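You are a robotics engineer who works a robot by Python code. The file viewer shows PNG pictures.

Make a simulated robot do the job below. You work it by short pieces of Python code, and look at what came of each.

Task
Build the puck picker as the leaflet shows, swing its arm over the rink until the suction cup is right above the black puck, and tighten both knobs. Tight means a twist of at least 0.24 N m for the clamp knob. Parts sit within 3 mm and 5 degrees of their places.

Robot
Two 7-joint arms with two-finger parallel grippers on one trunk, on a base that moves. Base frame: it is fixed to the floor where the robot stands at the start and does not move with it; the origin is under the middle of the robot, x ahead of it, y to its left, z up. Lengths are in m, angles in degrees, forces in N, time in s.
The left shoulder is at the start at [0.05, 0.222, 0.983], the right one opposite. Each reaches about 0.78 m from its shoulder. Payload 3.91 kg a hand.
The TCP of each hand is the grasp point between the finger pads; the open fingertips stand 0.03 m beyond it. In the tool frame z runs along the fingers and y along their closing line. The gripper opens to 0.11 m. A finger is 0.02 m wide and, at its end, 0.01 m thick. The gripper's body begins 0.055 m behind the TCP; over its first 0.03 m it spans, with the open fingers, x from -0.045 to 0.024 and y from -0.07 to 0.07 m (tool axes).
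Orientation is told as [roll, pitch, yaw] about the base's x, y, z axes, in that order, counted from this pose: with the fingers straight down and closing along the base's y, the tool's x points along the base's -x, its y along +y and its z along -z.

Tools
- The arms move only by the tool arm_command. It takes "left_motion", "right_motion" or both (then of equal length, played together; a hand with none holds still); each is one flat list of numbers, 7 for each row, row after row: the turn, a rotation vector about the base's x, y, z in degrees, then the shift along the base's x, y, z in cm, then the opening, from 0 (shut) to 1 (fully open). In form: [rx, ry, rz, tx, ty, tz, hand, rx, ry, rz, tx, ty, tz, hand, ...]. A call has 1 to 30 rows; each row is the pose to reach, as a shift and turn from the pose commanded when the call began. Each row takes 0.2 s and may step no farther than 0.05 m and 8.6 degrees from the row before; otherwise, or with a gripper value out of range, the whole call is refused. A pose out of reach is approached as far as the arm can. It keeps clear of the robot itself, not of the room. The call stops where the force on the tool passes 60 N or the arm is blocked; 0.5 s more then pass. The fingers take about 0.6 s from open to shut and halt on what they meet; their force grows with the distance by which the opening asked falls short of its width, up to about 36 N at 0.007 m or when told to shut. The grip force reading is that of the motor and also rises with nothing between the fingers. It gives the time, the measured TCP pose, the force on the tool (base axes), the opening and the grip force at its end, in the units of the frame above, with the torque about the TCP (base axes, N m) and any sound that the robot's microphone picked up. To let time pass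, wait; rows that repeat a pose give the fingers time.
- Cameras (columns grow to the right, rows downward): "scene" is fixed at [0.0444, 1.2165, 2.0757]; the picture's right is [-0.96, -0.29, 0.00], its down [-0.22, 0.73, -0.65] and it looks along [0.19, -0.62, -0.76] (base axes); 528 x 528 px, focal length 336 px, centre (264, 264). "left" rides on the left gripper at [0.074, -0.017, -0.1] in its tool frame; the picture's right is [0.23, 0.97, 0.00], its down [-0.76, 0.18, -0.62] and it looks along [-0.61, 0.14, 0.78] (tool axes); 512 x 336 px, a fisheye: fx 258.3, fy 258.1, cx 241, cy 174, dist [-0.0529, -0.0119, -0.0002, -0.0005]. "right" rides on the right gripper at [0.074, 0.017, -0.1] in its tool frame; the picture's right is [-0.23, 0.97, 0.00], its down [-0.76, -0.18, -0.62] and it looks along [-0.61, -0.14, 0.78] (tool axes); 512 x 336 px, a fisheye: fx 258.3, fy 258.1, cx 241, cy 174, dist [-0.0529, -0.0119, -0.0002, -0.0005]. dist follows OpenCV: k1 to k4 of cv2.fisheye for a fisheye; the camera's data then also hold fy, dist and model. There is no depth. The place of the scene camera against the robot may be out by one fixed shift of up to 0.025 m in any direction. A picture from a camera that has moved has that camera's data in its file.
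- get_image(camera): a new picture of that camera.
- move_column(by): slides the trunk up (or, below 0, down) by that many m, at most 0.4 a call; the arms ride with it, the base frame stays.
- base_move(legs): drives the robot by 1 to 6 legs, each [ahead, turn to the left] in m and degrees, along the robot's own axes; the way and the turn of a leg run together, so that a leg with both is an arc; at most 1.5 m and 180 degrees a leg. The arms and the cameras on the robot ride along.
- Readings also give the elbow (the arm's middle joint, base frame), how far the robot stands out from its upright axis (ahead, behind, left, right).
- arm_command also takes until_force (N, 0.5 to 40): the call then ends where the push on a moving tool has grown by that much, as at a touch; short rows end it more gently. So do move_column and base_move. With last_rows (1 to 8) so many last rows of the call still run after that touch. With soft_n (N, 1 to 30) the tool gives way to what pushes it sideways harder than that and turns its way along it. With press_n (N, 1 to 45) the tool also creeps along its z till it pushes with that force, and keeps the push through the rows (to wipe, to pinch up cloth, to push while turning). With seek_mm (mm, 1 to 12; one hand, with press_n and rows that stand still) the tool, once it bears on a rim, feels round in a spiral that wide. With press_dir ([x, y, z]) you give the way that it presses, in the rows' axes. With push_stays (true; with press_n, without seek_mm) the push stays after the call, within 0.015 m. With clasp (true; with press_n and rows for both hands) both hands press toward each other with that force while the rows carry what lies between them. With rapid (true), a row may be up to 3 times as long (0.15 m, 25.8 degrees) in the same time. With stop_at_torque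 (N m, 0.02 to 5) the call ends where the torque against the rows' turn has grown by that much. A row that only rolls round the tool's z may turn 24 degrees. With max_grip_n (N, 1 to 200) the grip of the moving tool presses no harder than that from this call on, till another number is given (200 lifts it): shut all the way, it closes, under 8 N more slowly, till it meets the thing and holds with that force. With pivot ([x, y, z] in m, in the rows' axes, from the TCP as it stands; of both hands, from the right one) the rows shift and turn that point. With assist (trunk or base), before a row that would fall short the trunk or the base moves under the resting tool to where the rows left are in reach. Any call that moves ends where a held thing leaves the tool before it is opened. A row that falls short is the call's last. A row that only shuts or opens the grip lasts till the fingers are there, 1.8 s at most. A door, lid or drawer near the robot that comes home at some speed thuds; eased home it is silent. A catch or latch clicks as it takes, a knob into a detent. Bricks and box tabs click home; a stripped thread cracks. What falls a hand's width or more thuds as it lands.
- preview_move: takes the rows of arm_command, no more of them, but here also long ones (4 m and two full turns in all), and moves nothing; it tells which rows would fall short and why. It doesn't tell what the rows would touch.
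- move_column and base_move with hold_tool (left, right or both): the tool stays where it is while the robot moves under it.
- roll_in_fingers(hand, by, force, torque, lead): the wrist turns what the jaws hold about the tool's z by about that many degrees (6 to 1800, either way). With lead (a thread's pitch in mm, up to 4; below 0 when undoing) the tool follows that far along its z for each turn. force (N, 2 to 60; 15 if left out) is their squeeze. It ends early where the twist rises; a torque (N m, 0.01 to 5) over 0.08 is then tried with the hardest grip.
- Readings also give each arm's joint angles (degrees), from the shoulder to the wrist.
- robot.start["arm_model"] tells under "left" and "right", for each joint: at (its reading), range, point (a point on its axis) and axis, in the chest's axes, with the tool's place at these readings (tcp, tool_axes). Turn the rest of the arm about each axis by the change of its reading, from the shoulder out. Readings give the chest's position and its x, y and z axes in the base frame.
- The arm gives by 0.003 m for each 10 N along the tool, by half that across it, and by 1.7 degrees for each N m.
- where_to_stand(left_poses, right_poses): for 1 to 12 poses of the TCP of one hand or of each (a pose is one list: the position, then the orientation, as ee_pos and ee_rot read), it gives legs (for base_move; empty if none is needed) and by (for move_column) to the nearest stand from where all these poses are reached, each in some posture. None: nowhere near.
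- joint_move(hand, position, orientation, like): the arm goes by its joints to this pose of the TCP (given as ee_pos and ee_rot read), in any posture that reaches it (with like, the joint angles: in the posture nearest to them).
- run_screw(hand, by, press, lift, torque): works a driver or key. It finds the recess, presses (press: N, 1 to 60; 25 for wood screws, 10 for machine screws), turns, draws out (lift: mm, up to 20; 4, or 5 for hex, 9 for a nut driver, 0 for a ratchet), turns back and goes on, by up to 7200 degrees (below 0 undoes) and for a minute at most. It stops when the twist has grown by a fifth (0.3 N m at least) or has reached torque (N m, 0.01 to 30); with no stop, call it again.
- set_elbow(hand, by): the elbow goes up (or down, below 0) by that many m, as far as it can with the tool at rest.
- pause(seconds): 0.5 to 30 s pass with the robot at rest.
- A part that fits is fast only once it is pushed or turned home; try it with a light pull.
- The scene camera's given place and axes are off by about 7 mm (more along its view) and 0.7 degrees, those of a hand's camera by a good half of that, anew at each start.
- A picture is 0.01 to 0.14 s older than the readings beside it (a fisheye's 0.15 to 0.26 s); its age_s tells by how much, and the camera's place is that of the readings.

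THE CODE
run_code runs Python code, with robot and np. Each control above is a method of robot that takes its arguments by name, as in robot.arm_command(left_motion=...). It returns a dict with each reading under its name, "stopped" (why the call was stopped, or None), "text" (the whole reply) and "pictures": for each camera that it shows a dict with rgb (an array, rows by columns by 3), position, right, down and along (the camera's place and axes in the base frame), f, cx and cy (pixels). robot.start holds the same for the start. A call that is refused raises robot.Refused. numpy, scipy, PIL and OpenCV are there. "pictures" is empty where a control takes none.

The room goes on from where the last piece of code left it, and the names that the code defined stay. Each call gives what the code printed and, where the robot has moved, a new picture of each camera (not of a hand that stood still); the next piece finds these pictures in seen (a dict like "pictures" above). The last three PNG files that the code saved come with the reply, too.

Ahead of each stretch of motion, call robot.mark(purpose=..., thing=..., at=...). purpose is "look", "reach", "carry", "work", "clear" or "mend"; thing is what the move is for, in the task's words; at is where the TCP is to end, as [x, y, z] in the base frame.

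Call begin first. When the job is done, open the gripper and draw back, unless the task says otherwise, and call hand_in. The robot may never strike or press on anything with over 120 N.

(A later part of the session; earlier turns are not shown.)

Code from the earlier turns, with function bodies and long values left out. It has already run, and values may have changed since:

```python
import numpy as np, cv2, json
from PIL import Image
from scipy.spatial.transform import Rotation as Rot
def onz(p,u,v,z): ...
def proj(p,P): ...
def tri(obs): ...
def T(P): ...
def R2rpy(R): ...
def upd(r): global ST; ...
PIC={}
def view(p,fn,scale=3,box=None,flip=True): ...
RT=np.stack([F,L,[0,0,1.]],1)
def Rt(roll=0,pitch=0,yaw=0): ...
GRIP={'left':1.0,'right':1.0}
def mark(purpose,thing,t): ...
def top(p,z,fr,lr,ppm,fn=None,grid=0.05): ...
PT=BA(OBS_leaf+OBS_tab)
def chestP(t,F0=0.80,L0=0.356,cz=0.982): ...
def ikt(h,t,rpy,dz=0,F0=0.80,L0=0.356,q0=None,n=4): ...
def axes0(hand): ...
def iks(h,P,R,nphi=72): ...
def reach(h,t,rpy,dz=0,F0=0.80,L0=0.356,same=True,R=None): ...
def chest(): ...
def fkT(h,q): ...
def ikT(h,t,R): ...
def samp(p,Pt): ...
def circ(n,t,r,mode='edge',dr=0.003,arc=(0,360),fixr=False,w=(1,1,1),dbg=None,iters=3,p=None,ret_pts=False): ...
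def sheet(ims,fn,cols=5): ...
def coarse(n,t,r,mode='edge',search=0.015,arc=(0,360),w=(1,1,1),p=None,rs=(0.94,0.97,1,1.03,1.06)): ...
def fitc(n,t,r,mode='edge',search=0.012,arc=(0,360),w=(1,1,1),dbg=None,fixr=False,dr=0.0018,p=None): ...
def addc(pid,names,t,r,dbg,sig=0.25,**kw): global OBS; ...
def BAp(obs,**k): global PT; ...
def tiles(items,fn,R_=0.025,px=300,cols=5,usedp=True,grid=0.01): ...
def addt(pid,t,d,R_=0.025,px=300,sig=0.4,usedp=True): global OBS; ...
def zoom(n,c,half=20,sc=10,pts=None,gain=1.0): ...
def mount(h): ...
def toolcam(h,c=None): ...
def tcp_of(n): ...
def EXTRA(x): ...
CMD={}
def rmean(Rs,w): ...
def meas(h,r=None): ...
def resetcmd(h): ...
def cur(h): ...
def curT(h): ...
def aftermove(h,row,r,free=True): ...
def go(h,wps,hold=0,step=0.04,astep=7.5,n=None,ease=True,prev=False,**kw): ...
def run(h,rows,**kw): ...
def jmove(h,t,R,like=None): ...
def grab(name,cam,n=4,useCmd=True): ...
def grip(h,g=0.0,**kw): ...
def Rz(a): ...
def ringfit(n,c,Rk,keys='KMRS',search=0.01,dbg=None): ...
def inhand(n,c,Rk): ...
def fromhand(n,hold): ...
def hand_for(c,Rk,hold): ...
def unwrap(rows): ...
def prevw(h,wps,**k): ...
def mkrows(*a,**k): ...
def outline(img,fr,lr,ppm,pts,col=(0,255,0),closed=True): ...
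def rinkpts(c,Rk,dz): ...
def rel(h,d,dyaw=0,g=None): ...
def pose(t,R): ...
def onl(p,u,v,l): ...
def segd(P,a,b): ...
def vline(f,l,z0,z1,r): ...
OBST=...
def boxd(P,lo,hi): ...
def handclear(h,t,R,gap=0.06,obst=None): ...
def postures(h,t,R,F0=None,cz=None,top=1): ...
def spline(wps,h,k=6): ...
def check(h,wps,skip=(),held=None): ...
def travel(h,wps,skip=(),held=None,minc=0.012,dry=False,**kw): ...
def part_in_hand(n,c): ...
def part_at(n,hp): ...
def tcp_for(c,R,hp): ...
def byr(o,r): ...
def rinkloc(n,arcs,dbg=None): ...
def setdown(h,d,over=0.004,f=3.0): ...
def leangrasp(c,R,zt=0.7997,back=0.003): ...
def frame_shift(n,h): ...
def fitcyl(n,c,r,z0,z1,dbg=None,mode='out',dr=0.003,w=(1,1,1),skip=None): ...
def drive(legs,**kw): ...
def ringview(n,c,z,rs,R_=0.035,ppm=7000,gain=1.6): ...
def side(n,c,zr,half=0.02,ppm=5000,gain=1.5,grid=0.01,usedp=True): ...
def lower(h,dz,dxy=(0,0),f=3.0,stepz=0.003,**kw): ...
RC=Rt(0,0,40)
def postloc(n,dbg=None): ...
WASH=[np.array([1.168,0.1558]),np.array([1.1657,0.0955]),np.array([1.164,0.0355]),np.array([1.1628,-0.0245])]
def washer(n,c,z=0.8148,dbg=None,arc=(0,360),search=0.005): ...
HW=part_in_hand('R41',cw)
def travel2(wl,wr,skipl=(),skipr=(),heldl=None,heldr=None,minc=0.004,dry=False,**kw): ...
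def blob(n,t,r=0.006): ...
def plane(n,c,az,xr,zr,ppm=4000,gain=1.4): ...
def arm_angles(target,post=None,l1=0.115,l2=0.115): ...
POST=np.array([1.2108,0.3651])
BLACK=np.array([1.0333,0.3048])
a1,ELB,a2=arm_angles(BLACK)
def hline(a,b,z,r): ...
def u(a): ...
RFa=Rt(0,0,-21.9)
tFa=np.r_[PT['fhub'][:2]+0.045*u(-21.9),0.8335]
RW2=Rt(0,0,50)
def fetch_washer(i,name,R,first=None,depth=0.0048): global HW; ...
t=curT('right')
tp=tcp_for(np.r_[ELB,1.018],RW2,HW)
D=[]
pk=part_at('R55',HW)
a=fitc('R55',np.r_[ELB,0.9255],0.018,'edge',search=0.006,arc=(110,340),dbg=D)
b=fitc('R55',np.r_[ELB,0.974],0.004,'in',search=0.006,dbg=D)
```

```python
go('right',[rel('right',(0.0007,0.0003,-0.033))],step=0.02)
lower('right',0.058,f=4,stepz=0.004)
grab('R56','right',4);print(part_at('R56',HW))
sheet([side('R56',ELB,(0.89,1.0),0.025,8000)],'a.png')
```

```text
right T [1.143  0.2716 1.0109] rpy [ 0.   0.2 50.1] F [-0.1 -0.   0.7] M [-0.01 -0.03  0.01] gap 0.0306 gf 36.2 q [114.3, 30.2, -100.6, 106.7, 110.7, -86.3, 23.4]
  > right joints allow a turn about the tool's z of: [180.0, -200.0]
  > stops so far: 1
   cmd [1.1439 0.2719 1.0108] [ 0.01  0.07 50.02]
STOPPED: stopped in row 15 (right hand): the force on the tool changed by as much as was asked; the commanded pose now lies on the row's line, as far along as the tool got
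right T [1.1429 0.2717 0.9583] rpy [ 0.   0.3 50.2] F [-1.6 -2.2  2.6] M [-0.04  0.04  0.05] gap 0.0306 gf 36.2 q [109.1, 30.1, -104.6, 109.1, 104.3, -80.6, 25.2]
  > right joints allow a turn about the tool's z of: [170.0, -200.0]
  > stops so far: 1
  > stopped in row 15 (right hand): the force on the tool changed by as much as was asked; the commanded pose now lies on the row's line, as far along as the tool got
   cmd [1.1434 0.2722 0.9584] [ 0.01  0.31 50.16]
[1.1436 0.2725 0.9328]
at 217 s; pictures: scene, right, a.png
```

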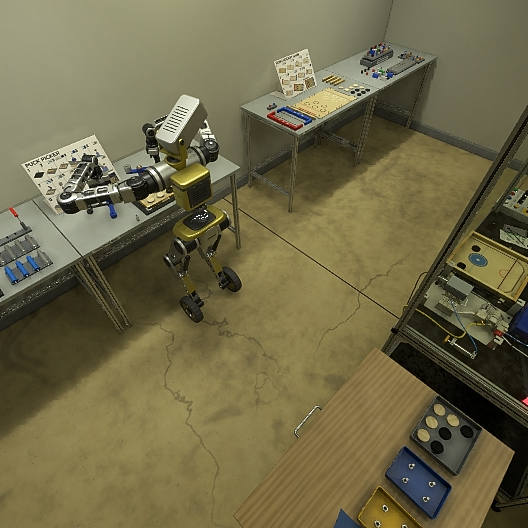

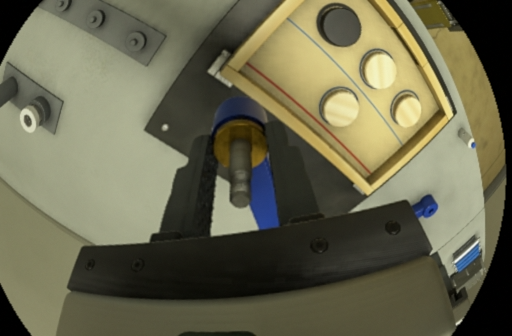

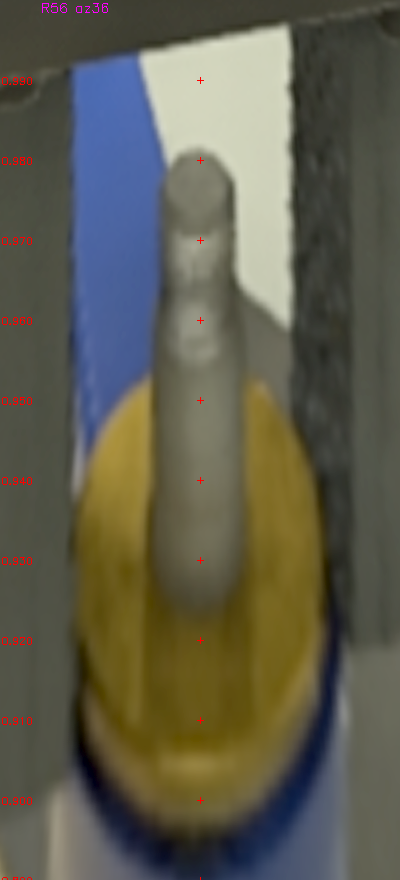

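```python
import inspect
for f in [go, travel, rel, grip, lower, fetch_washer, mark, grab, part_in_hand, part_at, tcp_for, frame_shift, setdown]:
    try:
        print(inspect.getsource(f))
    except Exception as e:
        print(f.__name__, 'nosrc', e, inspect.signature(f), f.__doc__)
print(curT('right'), curT('left'))
print(OBST)
print(PT)
print(WASH)
```

```text
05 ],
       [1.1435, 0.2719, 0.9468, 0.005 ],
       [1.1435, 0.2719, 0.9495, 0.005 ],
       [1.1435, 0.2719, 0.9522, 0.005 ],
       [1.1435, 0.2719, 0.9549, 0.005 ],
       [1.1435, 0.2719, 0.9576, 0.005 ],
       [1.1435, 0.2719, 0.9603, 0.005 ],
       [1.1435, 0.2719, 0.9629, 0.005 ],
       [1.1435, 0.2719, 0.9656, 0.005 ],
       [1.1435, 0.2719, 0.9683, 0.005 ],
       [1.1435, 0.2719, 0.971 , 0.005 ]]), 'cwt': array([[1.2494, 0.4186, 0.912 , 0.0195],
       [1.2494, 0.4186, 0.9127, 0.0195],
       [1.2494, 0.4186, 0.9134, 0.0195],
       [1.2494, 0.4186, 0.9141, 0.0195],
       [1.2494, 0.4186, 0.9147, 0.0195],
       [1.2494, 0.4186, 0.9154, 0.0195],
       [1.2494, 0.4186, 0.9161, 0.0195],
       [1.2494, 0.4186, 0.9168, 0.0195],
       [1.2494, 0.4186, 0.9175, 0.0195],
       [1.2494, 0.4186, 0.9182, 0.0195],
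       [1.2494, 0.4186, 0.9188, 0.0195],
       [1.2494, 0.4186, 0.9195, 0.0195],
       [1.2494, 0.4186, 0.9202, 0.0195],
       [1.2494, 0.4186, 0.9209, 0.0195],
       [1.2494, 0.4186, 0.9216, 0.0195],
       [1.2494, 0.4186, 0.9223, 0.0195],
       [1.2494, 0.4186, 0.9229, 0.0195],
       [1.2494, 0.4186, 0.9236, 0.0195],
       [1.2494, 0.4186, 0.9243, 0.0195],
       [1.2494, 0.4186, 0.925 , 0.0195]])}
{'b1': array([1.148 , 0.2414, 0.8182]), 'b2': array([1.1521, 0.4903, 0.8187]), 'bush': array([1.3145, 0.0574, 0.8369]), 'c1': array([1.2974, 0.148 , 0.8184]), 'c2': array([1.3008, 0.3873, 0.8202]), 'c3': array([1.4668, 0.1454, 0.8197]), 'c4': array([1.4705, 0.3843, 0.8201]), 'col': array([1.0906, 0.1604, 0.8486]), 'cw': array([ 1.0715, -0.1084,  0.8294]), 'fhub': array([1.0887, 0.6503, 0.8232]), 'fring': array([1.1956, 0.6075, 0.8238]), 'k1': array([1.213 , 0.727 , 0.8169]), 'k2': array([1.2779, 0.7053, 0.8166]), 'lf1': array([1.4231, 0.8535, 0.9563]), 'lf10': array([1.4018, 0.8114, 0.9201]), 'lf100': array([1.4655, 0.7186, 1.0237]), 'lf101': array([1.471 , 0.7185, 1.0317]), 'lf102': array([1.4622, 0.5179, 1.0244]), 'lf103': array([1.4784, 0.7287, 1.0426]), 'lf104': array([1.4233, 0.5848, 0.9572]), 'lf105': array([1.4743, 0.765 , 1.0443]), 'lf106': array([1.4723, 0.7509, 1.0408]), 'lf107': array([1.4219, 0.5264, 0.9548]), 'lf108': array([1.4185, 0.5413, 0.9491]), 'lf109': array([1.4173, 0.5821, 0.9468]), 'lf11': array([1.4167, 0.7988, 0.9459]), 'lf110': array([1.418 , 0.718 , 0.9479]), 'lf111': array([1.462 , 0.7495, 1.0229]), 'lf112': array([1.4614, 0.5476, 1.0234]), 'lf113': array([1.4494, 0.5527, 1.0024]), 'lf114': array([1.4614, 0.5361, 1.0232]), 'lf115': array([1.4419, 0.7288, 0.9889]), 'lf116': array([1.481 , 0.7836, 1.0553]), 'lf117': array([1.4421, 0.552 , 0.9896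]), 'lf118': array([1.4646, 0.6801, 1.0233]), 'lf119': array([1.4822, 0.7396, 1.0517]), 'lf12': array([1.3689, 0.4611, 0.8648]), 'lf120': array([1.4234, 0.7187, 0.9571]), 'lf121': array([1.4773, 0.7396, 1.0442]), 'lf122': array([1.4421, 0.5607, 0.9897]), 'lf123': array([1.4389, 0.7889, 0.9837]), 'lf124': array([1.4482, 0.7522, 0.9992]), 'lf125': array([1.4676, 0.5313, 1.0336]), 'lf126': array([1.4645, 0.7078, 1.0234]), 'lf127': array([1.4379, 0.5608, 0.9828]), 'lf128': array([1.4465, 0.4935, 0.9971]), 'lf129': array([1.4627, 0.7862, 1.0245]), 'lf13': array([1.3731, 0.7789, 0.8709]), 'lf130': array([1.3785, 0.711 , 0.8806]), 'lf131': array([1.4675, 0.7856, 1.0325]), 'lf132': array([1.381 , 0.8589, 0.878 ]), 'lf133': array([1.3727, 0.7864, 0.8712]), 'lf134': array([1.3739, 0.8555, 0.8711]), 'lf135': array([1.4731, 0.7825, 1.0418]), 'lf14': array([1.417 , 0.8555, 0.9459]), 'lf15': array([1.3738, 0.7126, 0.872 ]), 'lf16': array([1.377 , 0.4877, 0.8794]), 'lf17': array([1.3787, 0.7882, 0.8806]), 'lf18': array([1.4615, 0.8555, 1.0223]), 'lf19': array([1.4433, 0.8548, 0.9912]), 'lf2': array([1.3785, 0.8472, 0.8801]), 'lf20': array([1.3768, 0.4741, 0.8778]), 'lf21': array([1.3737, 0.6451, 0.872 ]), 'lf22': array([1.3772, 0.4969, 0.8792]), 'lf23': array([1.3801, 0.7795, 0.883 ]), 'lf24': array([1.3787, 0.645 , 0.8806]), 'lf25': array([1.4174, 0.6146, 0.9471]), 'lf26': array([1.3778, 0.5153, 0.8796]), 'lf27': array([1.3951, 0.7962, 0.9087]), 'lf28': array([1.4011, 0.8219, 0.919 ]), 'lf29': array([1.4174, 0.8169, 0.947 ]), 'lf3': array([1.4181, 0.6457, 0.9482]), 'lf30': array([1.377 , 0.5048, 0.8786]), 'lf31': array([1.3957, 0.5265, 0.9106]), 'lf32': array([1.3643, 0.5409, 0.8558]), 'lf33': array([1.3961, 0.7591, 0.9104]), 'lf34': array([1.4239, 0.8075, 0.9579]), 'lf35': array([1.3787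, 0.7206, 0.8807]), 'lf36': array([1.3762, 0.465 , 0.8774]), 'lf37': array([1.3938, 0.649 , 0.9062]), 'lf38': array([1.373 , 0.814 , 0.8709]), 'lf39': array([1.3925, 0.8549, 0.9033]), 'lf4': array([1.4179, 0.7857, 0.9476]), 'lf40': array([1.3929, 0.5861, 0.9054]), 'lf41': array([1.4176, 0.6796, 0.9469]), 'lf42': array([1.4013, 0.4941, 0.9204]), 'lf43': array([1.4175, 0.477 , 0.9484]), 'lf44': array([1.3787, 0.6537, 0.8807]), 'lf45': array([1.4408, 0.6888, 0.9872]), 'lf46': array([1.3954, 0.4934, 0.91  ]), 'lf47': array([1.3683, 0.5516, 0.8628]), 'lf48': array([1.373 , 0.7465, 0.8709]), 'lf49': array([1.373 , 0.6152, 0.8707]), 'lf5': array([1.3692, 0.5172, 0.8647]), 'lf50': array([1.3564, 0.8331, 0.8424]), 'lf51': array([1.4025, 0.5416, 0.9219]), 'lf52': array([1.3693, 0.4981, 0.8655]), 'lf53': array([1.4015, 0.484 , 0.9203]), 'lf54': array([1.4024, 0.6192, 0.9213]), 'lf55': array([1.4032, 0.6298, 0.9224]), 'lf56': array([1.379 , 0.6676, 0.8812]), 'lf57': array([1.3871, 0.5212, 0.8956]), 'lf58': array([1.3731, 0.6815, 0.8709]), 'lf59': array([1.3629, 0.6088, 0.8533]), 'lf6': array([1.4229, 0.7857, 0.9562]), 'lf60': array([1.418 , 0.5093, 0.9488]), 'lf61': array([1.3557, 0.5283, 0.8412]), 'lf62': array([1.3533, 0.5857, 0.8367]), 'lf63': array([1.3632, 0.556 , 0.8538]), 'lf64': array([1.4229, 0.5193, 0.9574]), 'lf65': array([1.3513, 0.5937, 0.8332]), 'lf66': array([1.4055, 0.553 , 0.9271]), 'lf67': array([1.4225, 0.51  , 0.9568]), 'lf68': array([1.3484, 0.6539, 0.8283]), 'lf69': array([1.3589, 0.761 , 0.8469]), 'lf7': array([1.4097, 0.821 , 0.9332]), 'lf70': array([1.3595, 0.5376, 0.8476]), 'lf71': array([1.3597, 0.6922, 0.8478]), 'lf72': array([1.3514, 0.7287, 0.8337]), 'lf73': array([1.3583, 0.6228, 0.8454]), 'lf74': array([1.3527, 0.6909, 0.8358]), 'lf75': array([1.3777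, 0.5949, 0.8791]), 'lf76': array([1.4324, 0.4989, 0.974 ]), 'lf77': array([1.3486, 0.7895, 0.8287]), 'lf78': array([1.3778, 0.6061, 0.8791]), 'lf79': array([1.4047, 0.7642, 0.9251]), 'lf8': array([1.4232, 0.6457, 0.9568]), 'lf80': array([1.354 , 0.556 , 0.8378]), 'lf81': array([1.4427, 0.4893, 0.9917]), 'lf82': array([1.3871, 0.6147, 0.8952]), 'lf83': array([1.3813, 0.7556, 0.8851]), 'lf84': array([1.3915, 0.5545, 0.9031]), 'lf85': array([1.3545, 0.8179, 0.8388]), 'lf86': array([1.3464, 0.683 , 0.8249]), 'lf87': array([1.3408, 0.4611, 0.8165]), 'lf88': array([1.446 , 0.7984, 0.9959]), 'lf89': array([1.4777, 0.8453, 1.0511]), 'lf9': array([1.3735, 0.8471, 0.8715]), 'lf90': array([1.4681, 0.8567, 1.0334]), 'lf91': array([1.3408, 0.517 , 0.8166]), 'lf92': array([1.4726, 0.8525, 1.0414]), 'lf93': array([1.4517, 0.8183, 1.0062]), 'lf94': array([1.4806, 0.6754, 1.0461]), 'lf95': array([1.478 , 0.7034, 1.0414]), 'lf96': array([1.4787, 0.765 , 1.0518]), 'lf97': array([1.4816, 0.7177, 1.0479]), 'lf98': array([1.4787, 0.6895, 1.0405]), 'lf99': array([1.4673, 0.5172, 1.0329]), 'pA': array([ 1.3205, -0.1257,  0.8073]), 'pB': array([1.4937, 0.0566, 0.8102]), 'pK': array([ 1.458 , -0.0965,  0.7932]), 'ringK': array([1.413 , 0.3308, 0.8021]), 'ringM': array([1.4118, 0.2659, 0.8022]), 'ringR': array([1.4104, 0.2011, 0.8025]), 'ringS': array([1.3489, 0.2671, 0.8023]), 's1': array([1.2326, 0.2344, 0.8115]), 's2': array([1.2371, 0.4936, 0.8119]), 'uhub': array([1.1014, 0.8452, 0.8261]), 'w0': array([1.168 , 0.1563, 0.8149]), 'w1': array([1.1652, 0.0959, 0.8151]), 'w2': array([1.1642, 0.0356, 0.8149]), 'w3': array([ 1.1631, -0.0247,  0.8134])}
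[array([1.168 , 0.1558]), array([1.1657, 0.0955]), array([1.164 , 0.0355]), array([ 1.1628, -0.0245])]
at 217 s; pictures: none, as the robot has not moved
```

```python
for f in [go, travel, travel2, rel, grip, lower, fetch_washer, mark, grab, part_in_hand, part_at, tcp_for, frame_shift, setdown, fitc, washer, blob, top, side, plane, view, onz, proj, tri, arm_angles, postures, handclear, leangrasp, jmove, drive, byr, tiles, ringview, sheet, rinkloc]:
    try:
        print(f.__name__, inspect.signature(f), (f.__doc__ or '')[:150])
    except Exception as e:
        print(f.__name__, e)
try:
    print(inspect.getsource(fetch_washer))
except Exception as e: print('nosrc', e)
print(curT('right'), curT('left'))
print({k:v.shape for k,v in OBST.items()})
```

```text
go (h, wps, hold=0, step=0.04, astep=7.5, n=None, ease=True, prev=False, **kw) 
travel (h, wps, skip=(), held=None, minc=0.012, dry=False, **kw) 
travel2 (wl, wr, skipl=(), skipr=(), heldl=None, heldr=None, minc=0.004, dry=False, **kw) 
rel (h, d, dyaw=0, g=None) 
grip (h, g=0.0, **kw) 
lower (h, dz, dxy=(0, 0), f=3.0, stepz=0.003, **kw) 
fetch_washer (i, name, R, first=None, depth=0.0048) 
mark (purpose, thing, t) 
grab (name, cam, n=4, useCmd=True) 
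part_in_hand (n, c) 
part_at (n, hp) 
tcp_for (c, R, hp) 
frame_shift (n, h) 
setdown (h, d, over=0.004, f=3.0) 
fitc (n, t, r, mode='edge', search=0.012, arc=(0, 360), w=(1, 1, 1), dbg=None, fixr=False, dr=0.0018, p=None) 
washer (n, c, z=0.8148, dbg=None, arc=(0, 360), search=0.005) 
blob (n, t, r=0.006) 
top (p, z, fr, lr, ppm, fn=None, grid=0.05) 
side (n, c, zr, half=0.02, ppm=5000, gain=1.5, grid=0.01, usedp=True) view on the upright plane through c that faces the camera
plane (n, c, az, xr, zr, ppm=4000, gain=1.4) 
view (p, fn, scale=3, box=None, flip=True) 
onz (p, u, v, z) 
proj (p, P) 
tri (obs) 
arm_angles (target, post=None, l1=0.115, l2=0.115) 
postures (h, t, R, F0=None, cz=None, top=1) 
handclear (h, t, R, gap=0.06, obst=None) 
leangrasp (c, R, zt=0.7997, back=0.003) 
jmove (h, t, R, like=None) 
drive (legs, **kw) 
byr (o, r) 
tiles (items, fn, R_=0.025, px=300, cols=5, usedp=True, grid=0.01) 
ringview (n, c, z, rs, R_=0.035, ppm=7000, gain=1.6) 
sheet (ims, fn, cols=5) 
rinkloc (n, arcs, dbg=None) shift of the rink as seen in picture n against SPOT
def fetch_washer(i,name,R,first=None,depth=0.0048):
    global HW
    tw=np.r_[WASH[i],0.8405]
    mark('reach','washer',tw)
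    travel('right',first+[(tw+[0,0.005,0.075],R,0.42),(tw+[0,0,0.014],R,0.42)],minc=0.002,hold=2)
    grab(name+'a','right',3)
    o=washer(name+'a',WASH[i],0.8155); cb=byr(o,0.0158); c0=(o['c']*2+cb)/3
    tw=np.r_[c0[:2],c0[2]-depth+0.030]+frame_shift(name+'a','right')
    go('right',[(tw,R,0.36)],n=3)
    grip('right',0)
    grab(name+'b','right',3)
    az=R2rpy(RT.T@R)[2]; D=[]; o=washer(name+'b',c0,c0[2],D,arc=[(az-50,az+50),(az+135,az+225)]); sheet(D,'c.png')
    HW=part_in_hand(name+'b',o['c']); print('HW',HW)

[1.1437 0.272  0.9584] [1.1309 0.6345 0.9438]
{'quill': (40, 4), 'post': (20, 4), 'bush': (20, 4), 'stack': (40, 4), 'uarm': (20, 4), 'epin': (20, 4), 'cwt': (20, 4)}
at 217 s; pictures: none, as the robot has not moved
```

```python
grab('R57','right',3); grab('L23','left',3); grab('S30','scene',3)
view(PIC['R57'],'a.png',2); view(PIC['L23'],'b.png',2); view(PIC['S30'],'c.png',3,box=(100,100,400,400),flip=False)
print(R2rpy(RT.T@CMD['right'][1]),R2rpy(RT.T@CMD['left'][1]),ST['right_finger_gap'],GRIP)
print({k:ST[k] for k in ST if 'joint' in k})
```

```text
[ 0.0077  0.1162 50.0505] [  0.0468  -0.0079 -21.6859] 0.0306 {'left': 0.4, 'right': 0.0}
{'left_joint angles': [88.7, 67.6, -83.3, 118.6, 92.2, -95.0, 29.7], 'right_joint angles': [109.1, 30.1, -104.6, 109.1, 104.3, -80.6, 25.2], "right joints allow a turn about the tool's z of": [170.0, -200.0]}
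at 217 s; pictures: a.png, b.png, c.png
```

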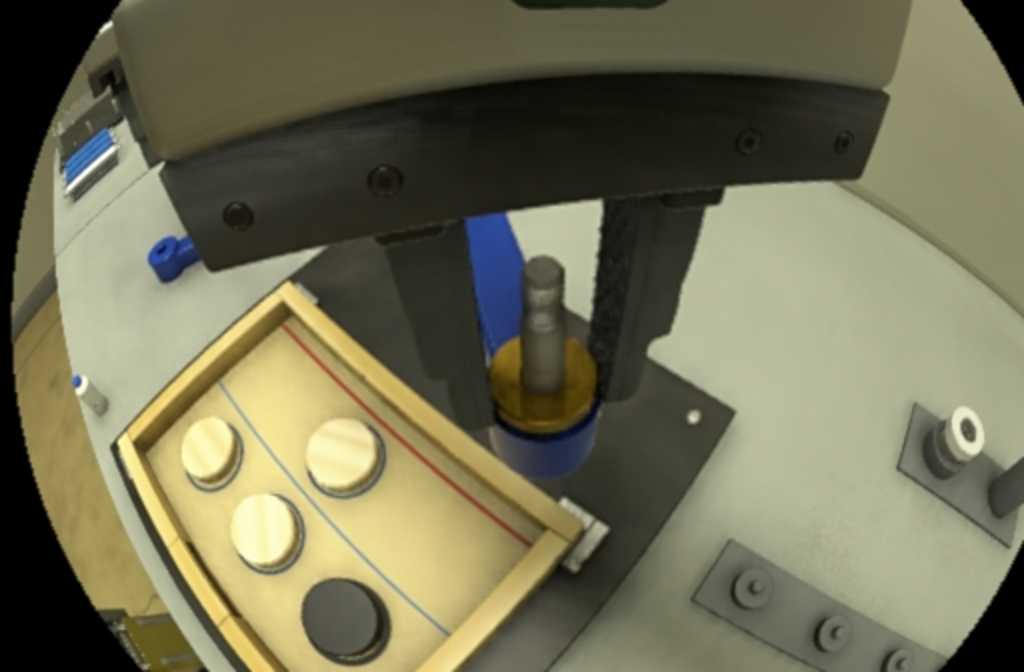

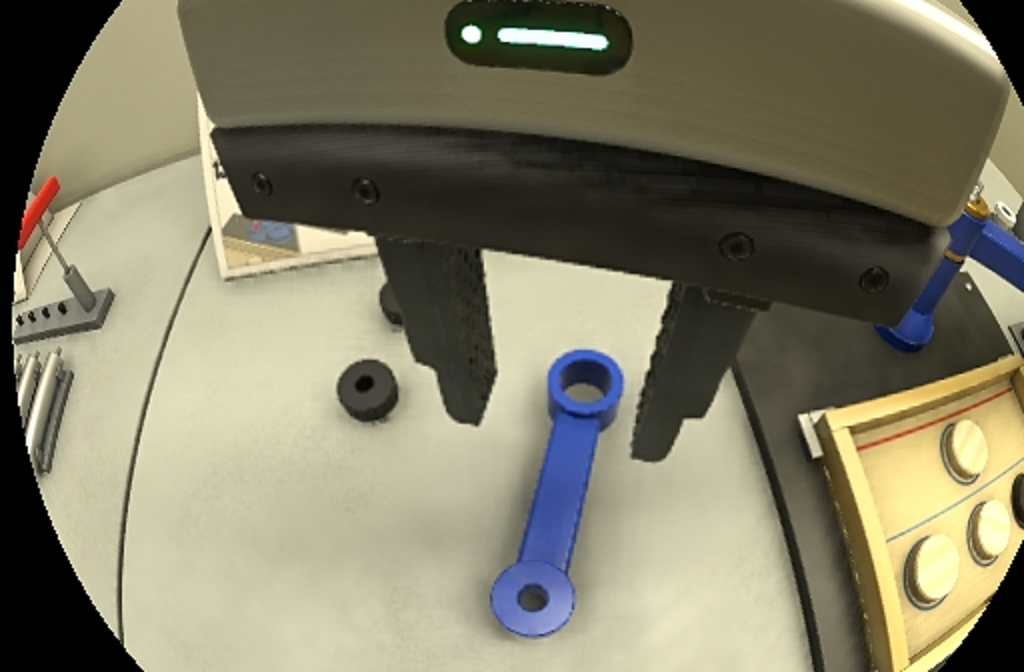

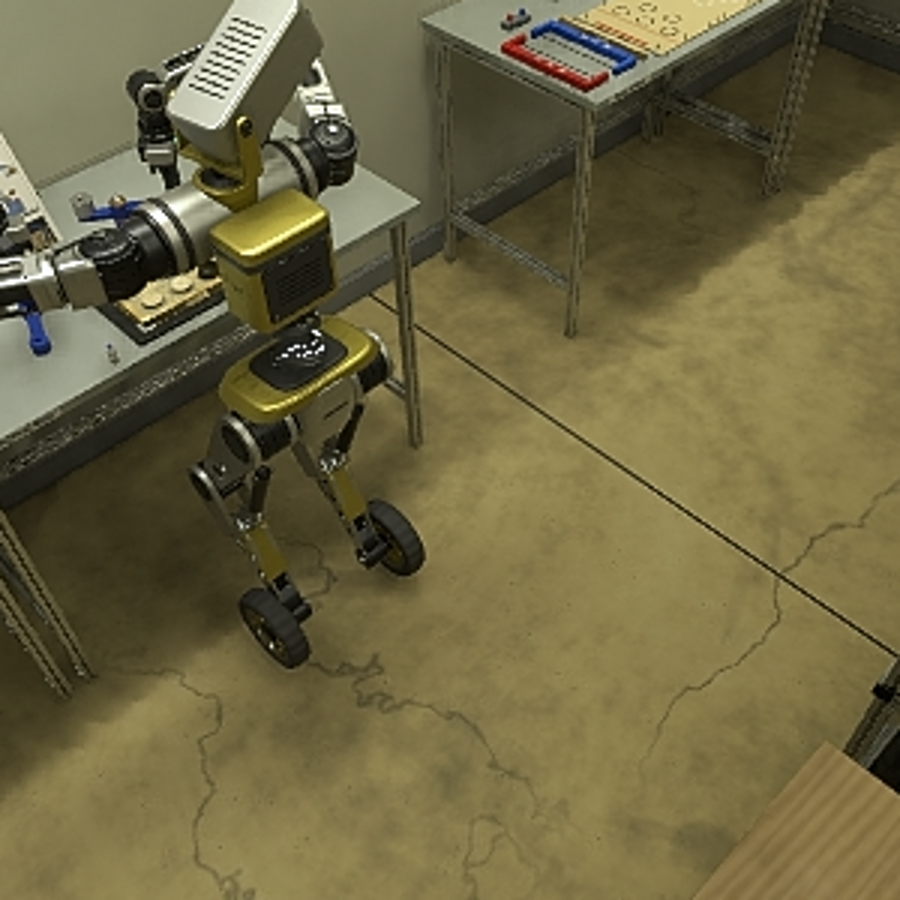

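```python
t0=curT('right')
mark('clear','washer',t0+[0,0,0.07])
grip('right',0.42)
go('right',[(t0+[0,0,0.062],None,0.42)],n=5)
grab('R58','right',3); view(PIC['R58'],'a.png',2)
print(curT('right'))
tw=np.r_[WASH[3],0.8405]
print(postures('right',tw,RW2), postures('right',tw,RC))
for R in (RW2,RC): print(handclear('right',tw,R,gap=0.046))
travel('right',[(t0+[0,-0.10,0.07],RW2,0.42),(tw+[0,0.005,0.075],RW2,0.42),(tw+[0,0,0.014],RW2,0.42)],minc=0.002,dry=True)
```

```text
right T [1.1444 0.2721 0.9579] rpy [ 0.   0.3 50.2] F [ 0.1 -0.  -0.1] M [0.03 0.   0.01] gap 0.0467 gf 0.1 q [109.1, 29.9, -104.6, 108.8, 104.3, -80.6, 25.1]
  > right joints allow a turn about the tool's z of: [170.0, -200.0]
  > stops so far: 1
   cmd [1.1439 0.2721 0.9584] [ 0.    0.14 50.08]
right T [1.1444 0.271  1.0187] rpy [ 0.   0.3 50.2] F [ 1.3 -0.3  0.4] M [ 0.03  0.   -0.02] gap 0.0467 gf 0.0 q [114.1, 30.2, -99.1, 106.1, 110.9, -87.8, 23.3]
  > right joints allow a turn about the tool's z of: [180.0, -200.0]
  > stops so far: 1
   cmd [1.1437 0.2719 1.0202] [-0.    0.17 50.09]
[1.1437 0.2719 1.0202]
{'margin': 40, 'n': 15, 'q': [92, 72, -107, 101, 88, -75, -21], 'elbow': [0.91, -0.14, 1.11], 'fore': {'quill': 0.119, 'post': 0.357, 'bush': 0.2, 'stack': 0.362, 'uarm': 0.268, 'epin': 0.258, 'cwt': 0.404}} {'margin': 40, 'n': 15, 'q': [92, 72, -107, 101, 88, -75, -11], 'elbow': [0.91, -0.14, 1.11], 'fore': {'quill': 0.119, 'post': 0.357, 'bush': 0.2, 'stack': 0.362, 'uarm': 0.268, 'epin': 0.258, 'cwt': 0.404}}
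{'quill': ('body', 0.055), 'post': ('body', 0.314), 'bush': ('body', 0.111), 'stack': ('body', 0.301), 'uarm': ('body', 0.204), 'epin': ('body', 0.212), 'cwt': ('body', 0.361)}
{'quill': ('body', 0.061), 'post': ('body', 0.308), 'bush': ('body', 0.118), 'stack': ('body', 0.295), 'uarm': ('body', 0.201), 'epin': ('body', 0.209), 'cwt': ('body', 0.354)}
clearance {'epin': ('fing', 0.018, [1.14, 0.25, 1.02])}
5 every row is in reach
at 219 s; pictures: scene, right, a.png
```

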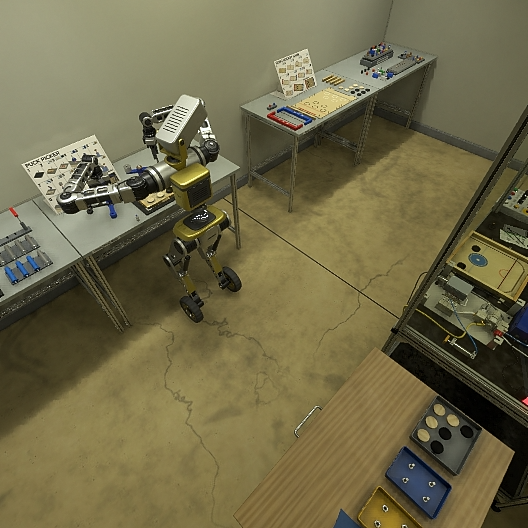

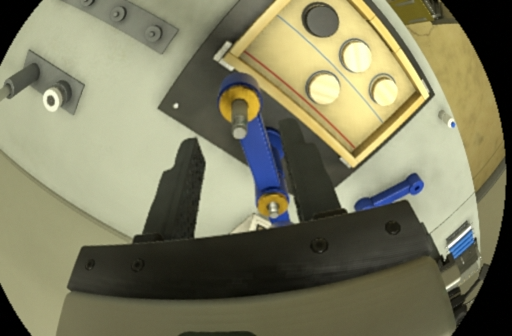

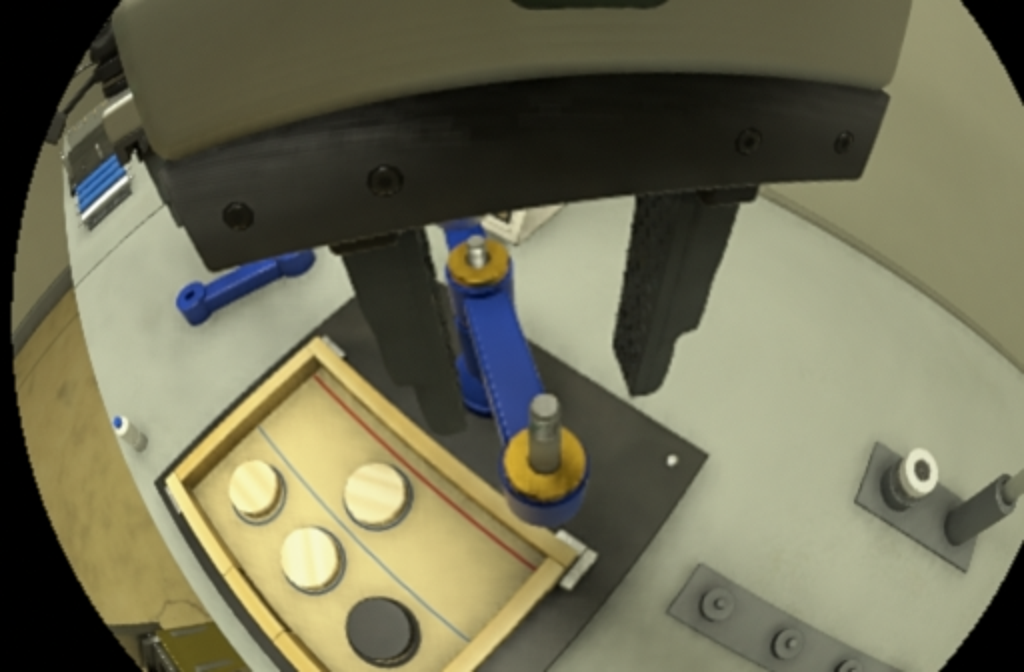

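```python
o=washer('R58',ELB,0.933); print('elbow washer',o['c'],byr(o,0.0158))
t0=curT('right')
fetch_washer(3,'R59',RW2,first=[(t0+[0.003,-0.11,0.004],RW2,0.42)])
view(PIC['R59b'],'a.png',2)
```

```text
washer [1.1442 0.2708 0.933 ] 0.01591
elbow washer [1.1442 0.2708 0.933 ] [1.1438 0.2705 0.9342]
clearance {'epin': ('fing', 0.017, [1.14, 0.25, 1.02])}
right T [ 1.162  -0.0259  0.853 ] rpy [-0.2 -0.2 50.1] F [0.5 0.3 0.5] M [-0.03  0.01 -0.03] gap 0.0467 gf 0.0 q [100.5, 71.6, -114.8, 101.6, 90.3, -74.8, -21.2]
  > right joints allow a turn about the tool's z of: [190.0, -150.0]
  > stops so far: 1
   cmd [ 1.1627 -0.0245  0.8544] [-0.02 -0.01 50.03]
  washer [ 1.162  -0.0244  0.8155] 0.01591
right T [ 1.1634 -0.0243  0.8415] rpy [-0.2 -0.2 50.1] F [-0.  -0.1  0.2] M [ 0.01  0.02 -0.01] gap 0.0397 gf 0.1 q [98.8, 71.1, -115.1, 101.0, 89.6, -72.9, -21.2]
  > right joints allow a turn about the tool's z of: [190.0, -150.0]
  > stops so far: 1
   cmd [ 1.1624 -0.0242  0.8415] [-0.03 -0.02 50.02]
right T [ 1.1633 -0.0243  0.8412] rpy [-0.2 -0.2 50.1] F [0.1 0.  0. ] M [-0.01 -0.02  0.02] gap 0.0297 gf 36.0 q [98.7, 71.1, -115.1, 101.0, 89.6, -72.9, -21.2]
  > right joints allow a turn about the tool's z of: [190.0, -150.0]
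  > stops so far: 1
   cmd [ 1.1626 -0.024   0.8415] [-0.05 -0.04 50.04]
  washer [ 1.1633 -0.0235  0.8158] 0.01617
HW [-0.0002 -0.      0.0257]
at 223 s; pictures: scene, right, c.png, a.png
```

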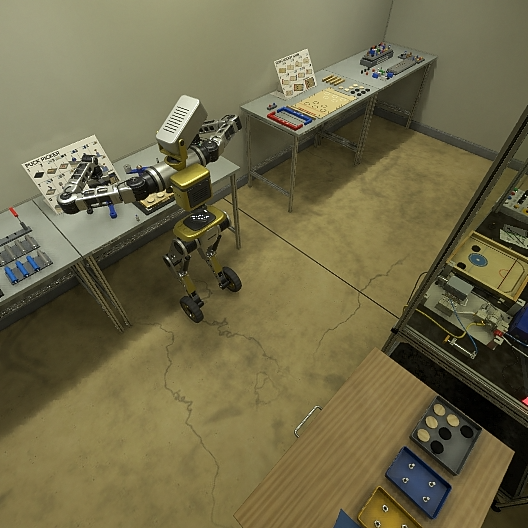

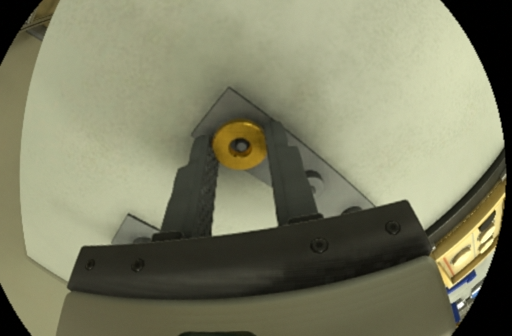

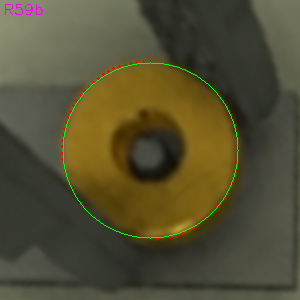

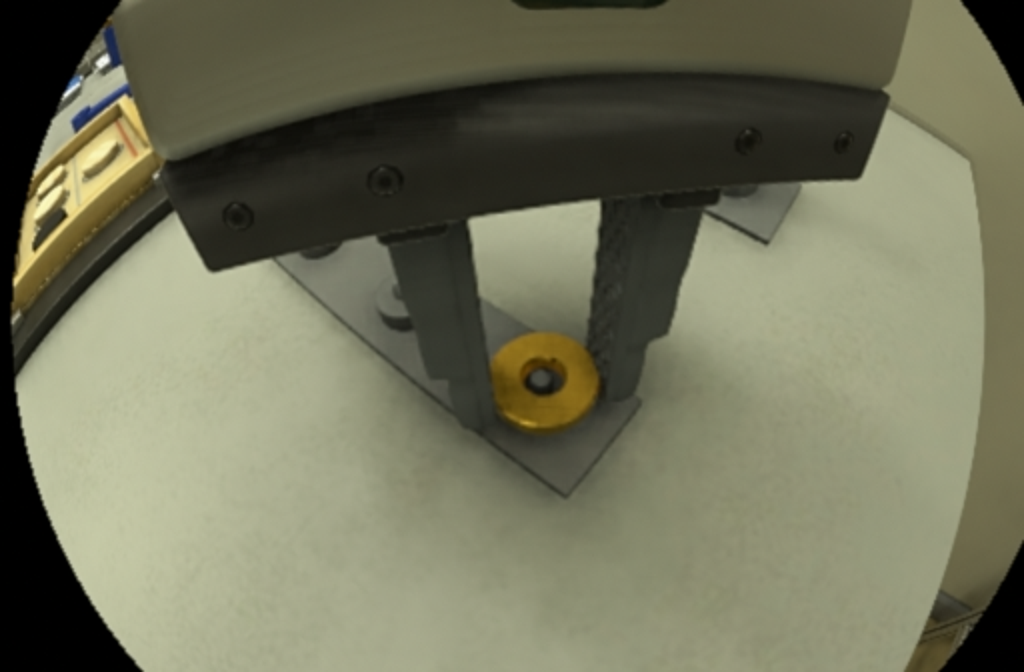

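```python
D=[]
oh=fitc('L23',np.r_[PT['fhub'][:2],0.8235],0.017,'edge',search=0.004,dbg=D)
ob=fitc('L23',np.r_[PT['fhub'][:2],0.8235],0.0062,'edge',search=0.003,dbg=D)
orr=fitc('L23',np.r_[PT['fring'][:2],0.8235],0.0127,'edge',search=0.003,dbg=D)
for o in(oh,ob,orr): print(o['c'],o['r'])
sheet(D,'c.png')
print(tFa,R2rpy(RT.T@RFa))
ims=[ringview(n,np.r_[WASH[i]],0.8155,[],R_=0.02) for n,i in(('R49b',1),('R54b',2),('R59b',3),('R59a',3))]
sheet(ims,'b.png')
```

```text
[1.0895 0.6505 0.8235] 0.017106007966356647
[1.0895 0.6503 0.8235] 0.0067385597784095025
[1.1968 0.6082 0.8235] 0.013505340344149934
[1.1304 0.6336 0.8335] [  0.    0.  -21.9]
at 223 s; pictures: c.png, b.png
```

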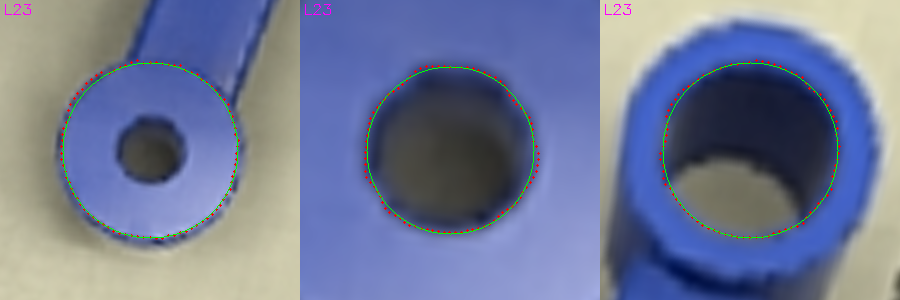

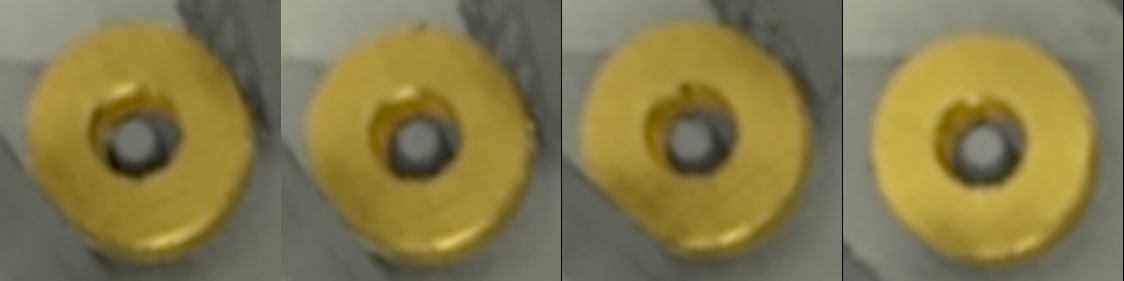

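```python
FH=np.array([1.0895,0.6504]); FR=np.array([1.1968,0.6082]); hd=np.degrees(np.arctan2(*(FR-FH)[::-1])); print(hd)
RFa=Rt(0,0,hd); tFa=np.r_[FH+0.045*np.array(u(hd))[:2],0.8335]+frame_shift('L23','left'); print(tFa)
a1,E_,a2=arm_angles(BLACK); print(a1,E_,a2,BLACK)
RF2=Rt(0,0,a2); tF2=np.r_[ELB+0.045*np.array(u(a2))[:2],0.967]
print(postures('left',tF2,RF2),handclear('left',tF2,RF2,gap=0.03))
print(postures('left',tF2+[0,0,0.055],RF2))
mark('reach','forearm',tFa)
travel('left',[(tFa+[0,0,0.04],RFa,0.4),(tFa,RFa,0.36)],minc=0.002)
grip('left',0)
grab('L24','left',3); view(PIC['L24'],'a.png',2)
```

```text
-21.46921026756529
[1.1316 0.634  0.8333]
-125.829344567811 [1.1435 0.2719] 163.35647404322944 [1.0333 0.3048]
{'margin': 26, 'n': 21, 'q': [101, 3, -92, 96, 101, -88, -104], 'elbow': [1.09, 0.57, 1.16], 'fore': {'quill': 0.376, 'post': 0.197, 'bush': 0.388, 'stack': 0.242, 'uarm': 0.2, 'epin': 0.146, 'cwt': 0.22}} {'quill': ('body', 0.31), 'post': ('fing', 0.099), 'bush': ('fing', 0.285), 'stack': ('fing', 0.1), 'uarm': ('fing', 0.033), 'epin': ('fing', 0.031), 'cwt': ('body', 0.142)}
{'margin': 26, 'n': 20, 'q': [111, 3, -92, 93, 111, -88, -107], 'elbow': [1.08, 0.57, 1.21], 'fore': {'quill': 0.405, 'post': 0.247, 'bush': 0.429, 'stack': 0.294, 'uarm': 0.254, 'epin': 0.2, 'cwt': 0.269}}
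clearance {}
left T [1.1315 0.6333 0.8333] rpy [ -0.1   0.2 -21.8] F [-0.4  0.6 -0.3] M [ 0.01 -0.02  0.01] gap 0.0396 gf 0.0 q [75.8, 66.1, -90.5, 116.0, 78.9, -80.6, 29.4]
  > left joints allow a turn about the tool's z of: [200.0, -140.0]
  > stops so far: 1
   cmd [1.1318 0.6339 0.8331] [ -0.05   0.08 -21.58]
left T [1.1313 0.6335 0.8337] rpy [ -0.1   0.2 -21.8] F [0.9 0.  0.2] M [-0.01 -0.04  0.01] gap 0.0232 gf 35.9 q [75.8, 66.1, -90.4, 116.0, 79.0, -80.7, 29.4]
  > left joints allow a turn about the tool's z of: [200.0, -140.0]
  > stops so far: 1
   cmd [1.1318 0.6339 0.8332] [ -0.08   0.11 -21.63]
at 225 s; pictures: scene, left, a.png
```

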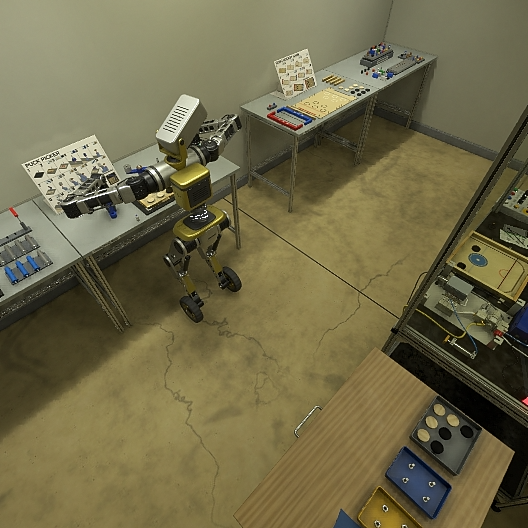

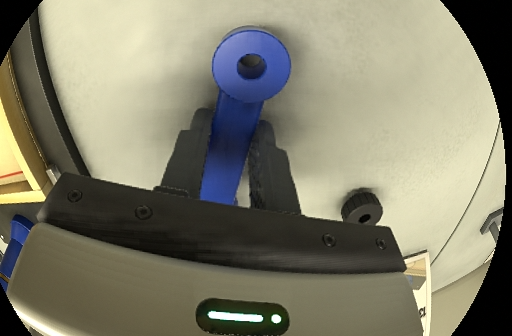

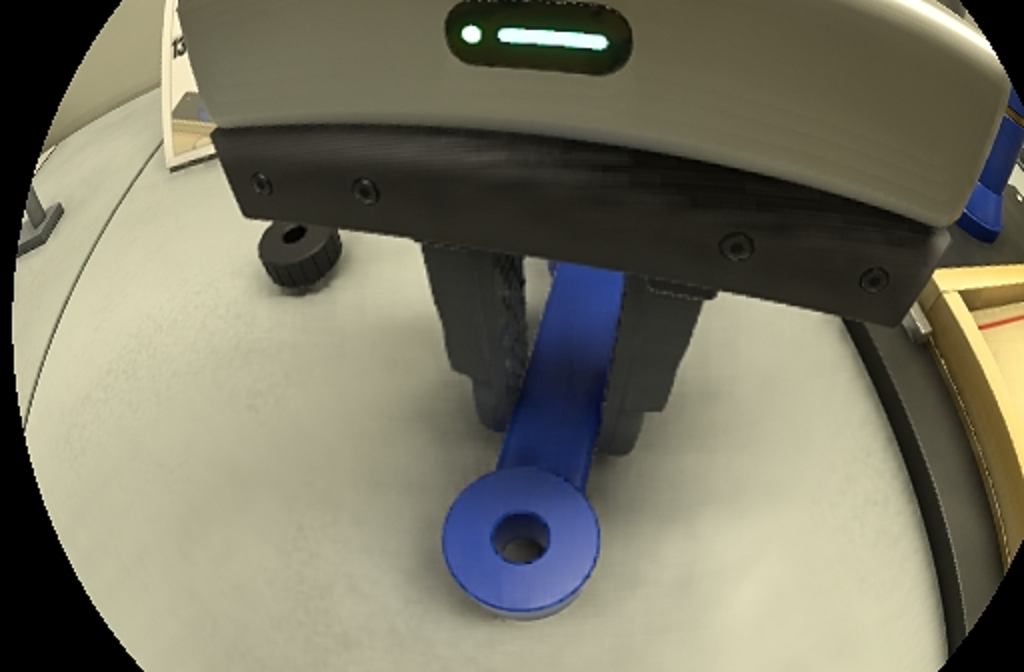

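```python
D=[]
oh2=fitc('L24',np.r_[FH,0.8235],0.0175,'edge',search=0.003,dbg=D)
ob2=fitc('L24',np.r_[FH,0.8235],0.0066,'edge',search=0.003,dbg=D)
for o in(oh,oh2,ob,ob2): print(o['c'],o['r'],o['cam'])
sheet(D,'c.png')
HF=part_in_hand('L24',(oh2['c']+ob2['c'])/2); print('HF',HF)
RF2=Rt(0,0,a2)
tH=tcp_for(np.r_[ELB,0.976+0.024+0.008],RF2,HF); print(tH)
t0=curT('left')
wF=[(t0+[0,-0.005,0.09],Rt(0,0,-32),0),(np.array([1.10,0.53,1.02]),Rt(0,0,-95),0),(np.array([1.085,0.38,1.045]),Rt(0,0,-165),0),(tH+[0,0.01,0.018],Rt(0,0,a2-360),0),(tH,Rt(0,0,a2-360),0)]
travel('left',wF,dry=True)
# sweep of the forearm's two ends against the obstacles
rows=mkrows('left',spline(wF,'left'),step=0.01,astep=3,ease=False); p0,r0=cur('left'); best={}
for r in rows:
    t=T(p0+np.array(r[3:6])/100);A=RT.T@Rot.from_rotvec(r[:3],degrees=True).as_matrix()@r0
    for k,O in OBST.items():
        d=float((boxd((O[:,:3]-t)@A,(-0.09,-0.02,0.005),(0.065,0.02,0.035))-O[:,3]).min())
        if k not in best or d<best[k][0]: best[k]=(round(d,3),t.round(3))
print(best,len(mkrows('left',spline(wF,'left'),0.042,7.8)))
```

```text
[1.0895 0.6505 0.8235] 0.017106007966356647 [1.0589 0.6501 1.0488]
[1.0903 0.6505 0.8235] 0.01795232001013958 [1.0605 0.6497 0.9384]
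[1.0895 0.6503 0.8235] 0.0067385597784095025 [1.0589 0.6501 1.0488]
[1.0902 0.6503 0.8235] 0.006570046029894482 [1.0605 0.6497 0.9384]
HF [ 0.0448 -0.0001  0.0099]
[1.1006 0.2846 1.0179]
clearance {'epin': ('fing', 0.032, [1.1, 0.28, 1.02])}
12 every row is in reach
{'quill': (0.3, array([1.101, 0.285, 1.018])), 'post': (0.076, array([1.093, 0.336, 1.04 ])), 'bush': (0.267, array([1.101, 0.285, 1.018])), 'stack': (0.117, array([1.094, 0.328, 1.039])), 'uarm': (0.062, array([1.101, 0.285, 1.018])), 'epin': (0.007, array([1.101, 0.285, 1.018])), 'cwt': (0.096, array([1.114, 0.572, 0.979]))} 25
at 225 s; pictures: scene, c.png
```

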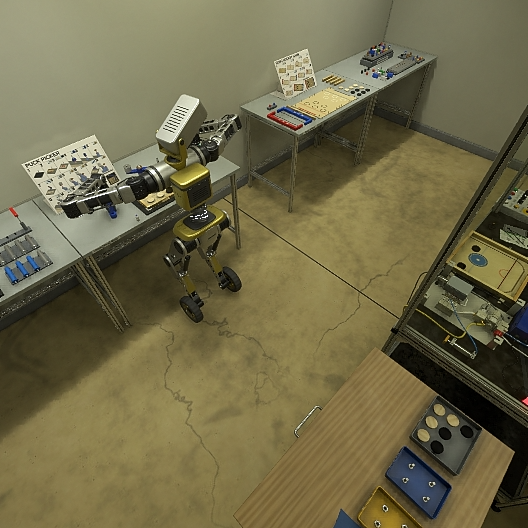

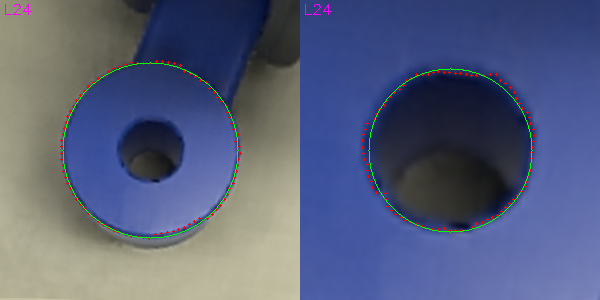

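```python
RF2=Rt(0,0,a2-360)
tS=tH+[-0.012,0.028,0.004]
wF=[(t0+[0,-0.005,0.09],Rt(0,0,-32),0),(np.array([1.10,0.53,1.02]),Rt(0,0,-98),0),(np.array([1.08,0.39,1.035]),Rt(0,0,-172),0),(tS,RF2,0)]
mark('carry','forearm',tH-[0,0,0.051])
travel('left',wF,hold=2)
grab('L25','left',4); view(PIC['L25'],'a.png',2)
D=[]
hc=part_at('L25',HF); print('hub expected',hc)
o1=fitc('L25',hc,0.018,'edge',search=0.002,dbg=D); print(o1['c'],o1['r'])
o2=washer('L25',ELB,0.933,D)
sheet(D,'c.png')
Image.fromarray(side('L25',ELB,(0.92,0.99),0.025)).save('b.png')
```

```text
clearance {}
left T [1.0885 0.3139 1.023 ] rpy [  0.2  -0.3 163.4] F [ 0.7  0.2 -0.2] M [-0.    0.01 -0.01] gap 0.0232 gf 36.0 q [99.9, 7.5, -80.0, 100.6, 102.2, -98.9, -101.4]
  > left joints allow a turn about the tool's z of: [70.0, -310.0]
  > stops so far: 1
   cmd [1.0885 0.3128 1.022 ] [  0.06  -0.07 163.36]
hub expected [1.1313 0.3004 1.0121]
[1.1314 0.3002 1.0121] 0.017189041732938642
  washer [1.1446 0.2707 0.933 ] 0.01587
at 231 s; pictures: scene, left, a.png, c.png, b.png
```

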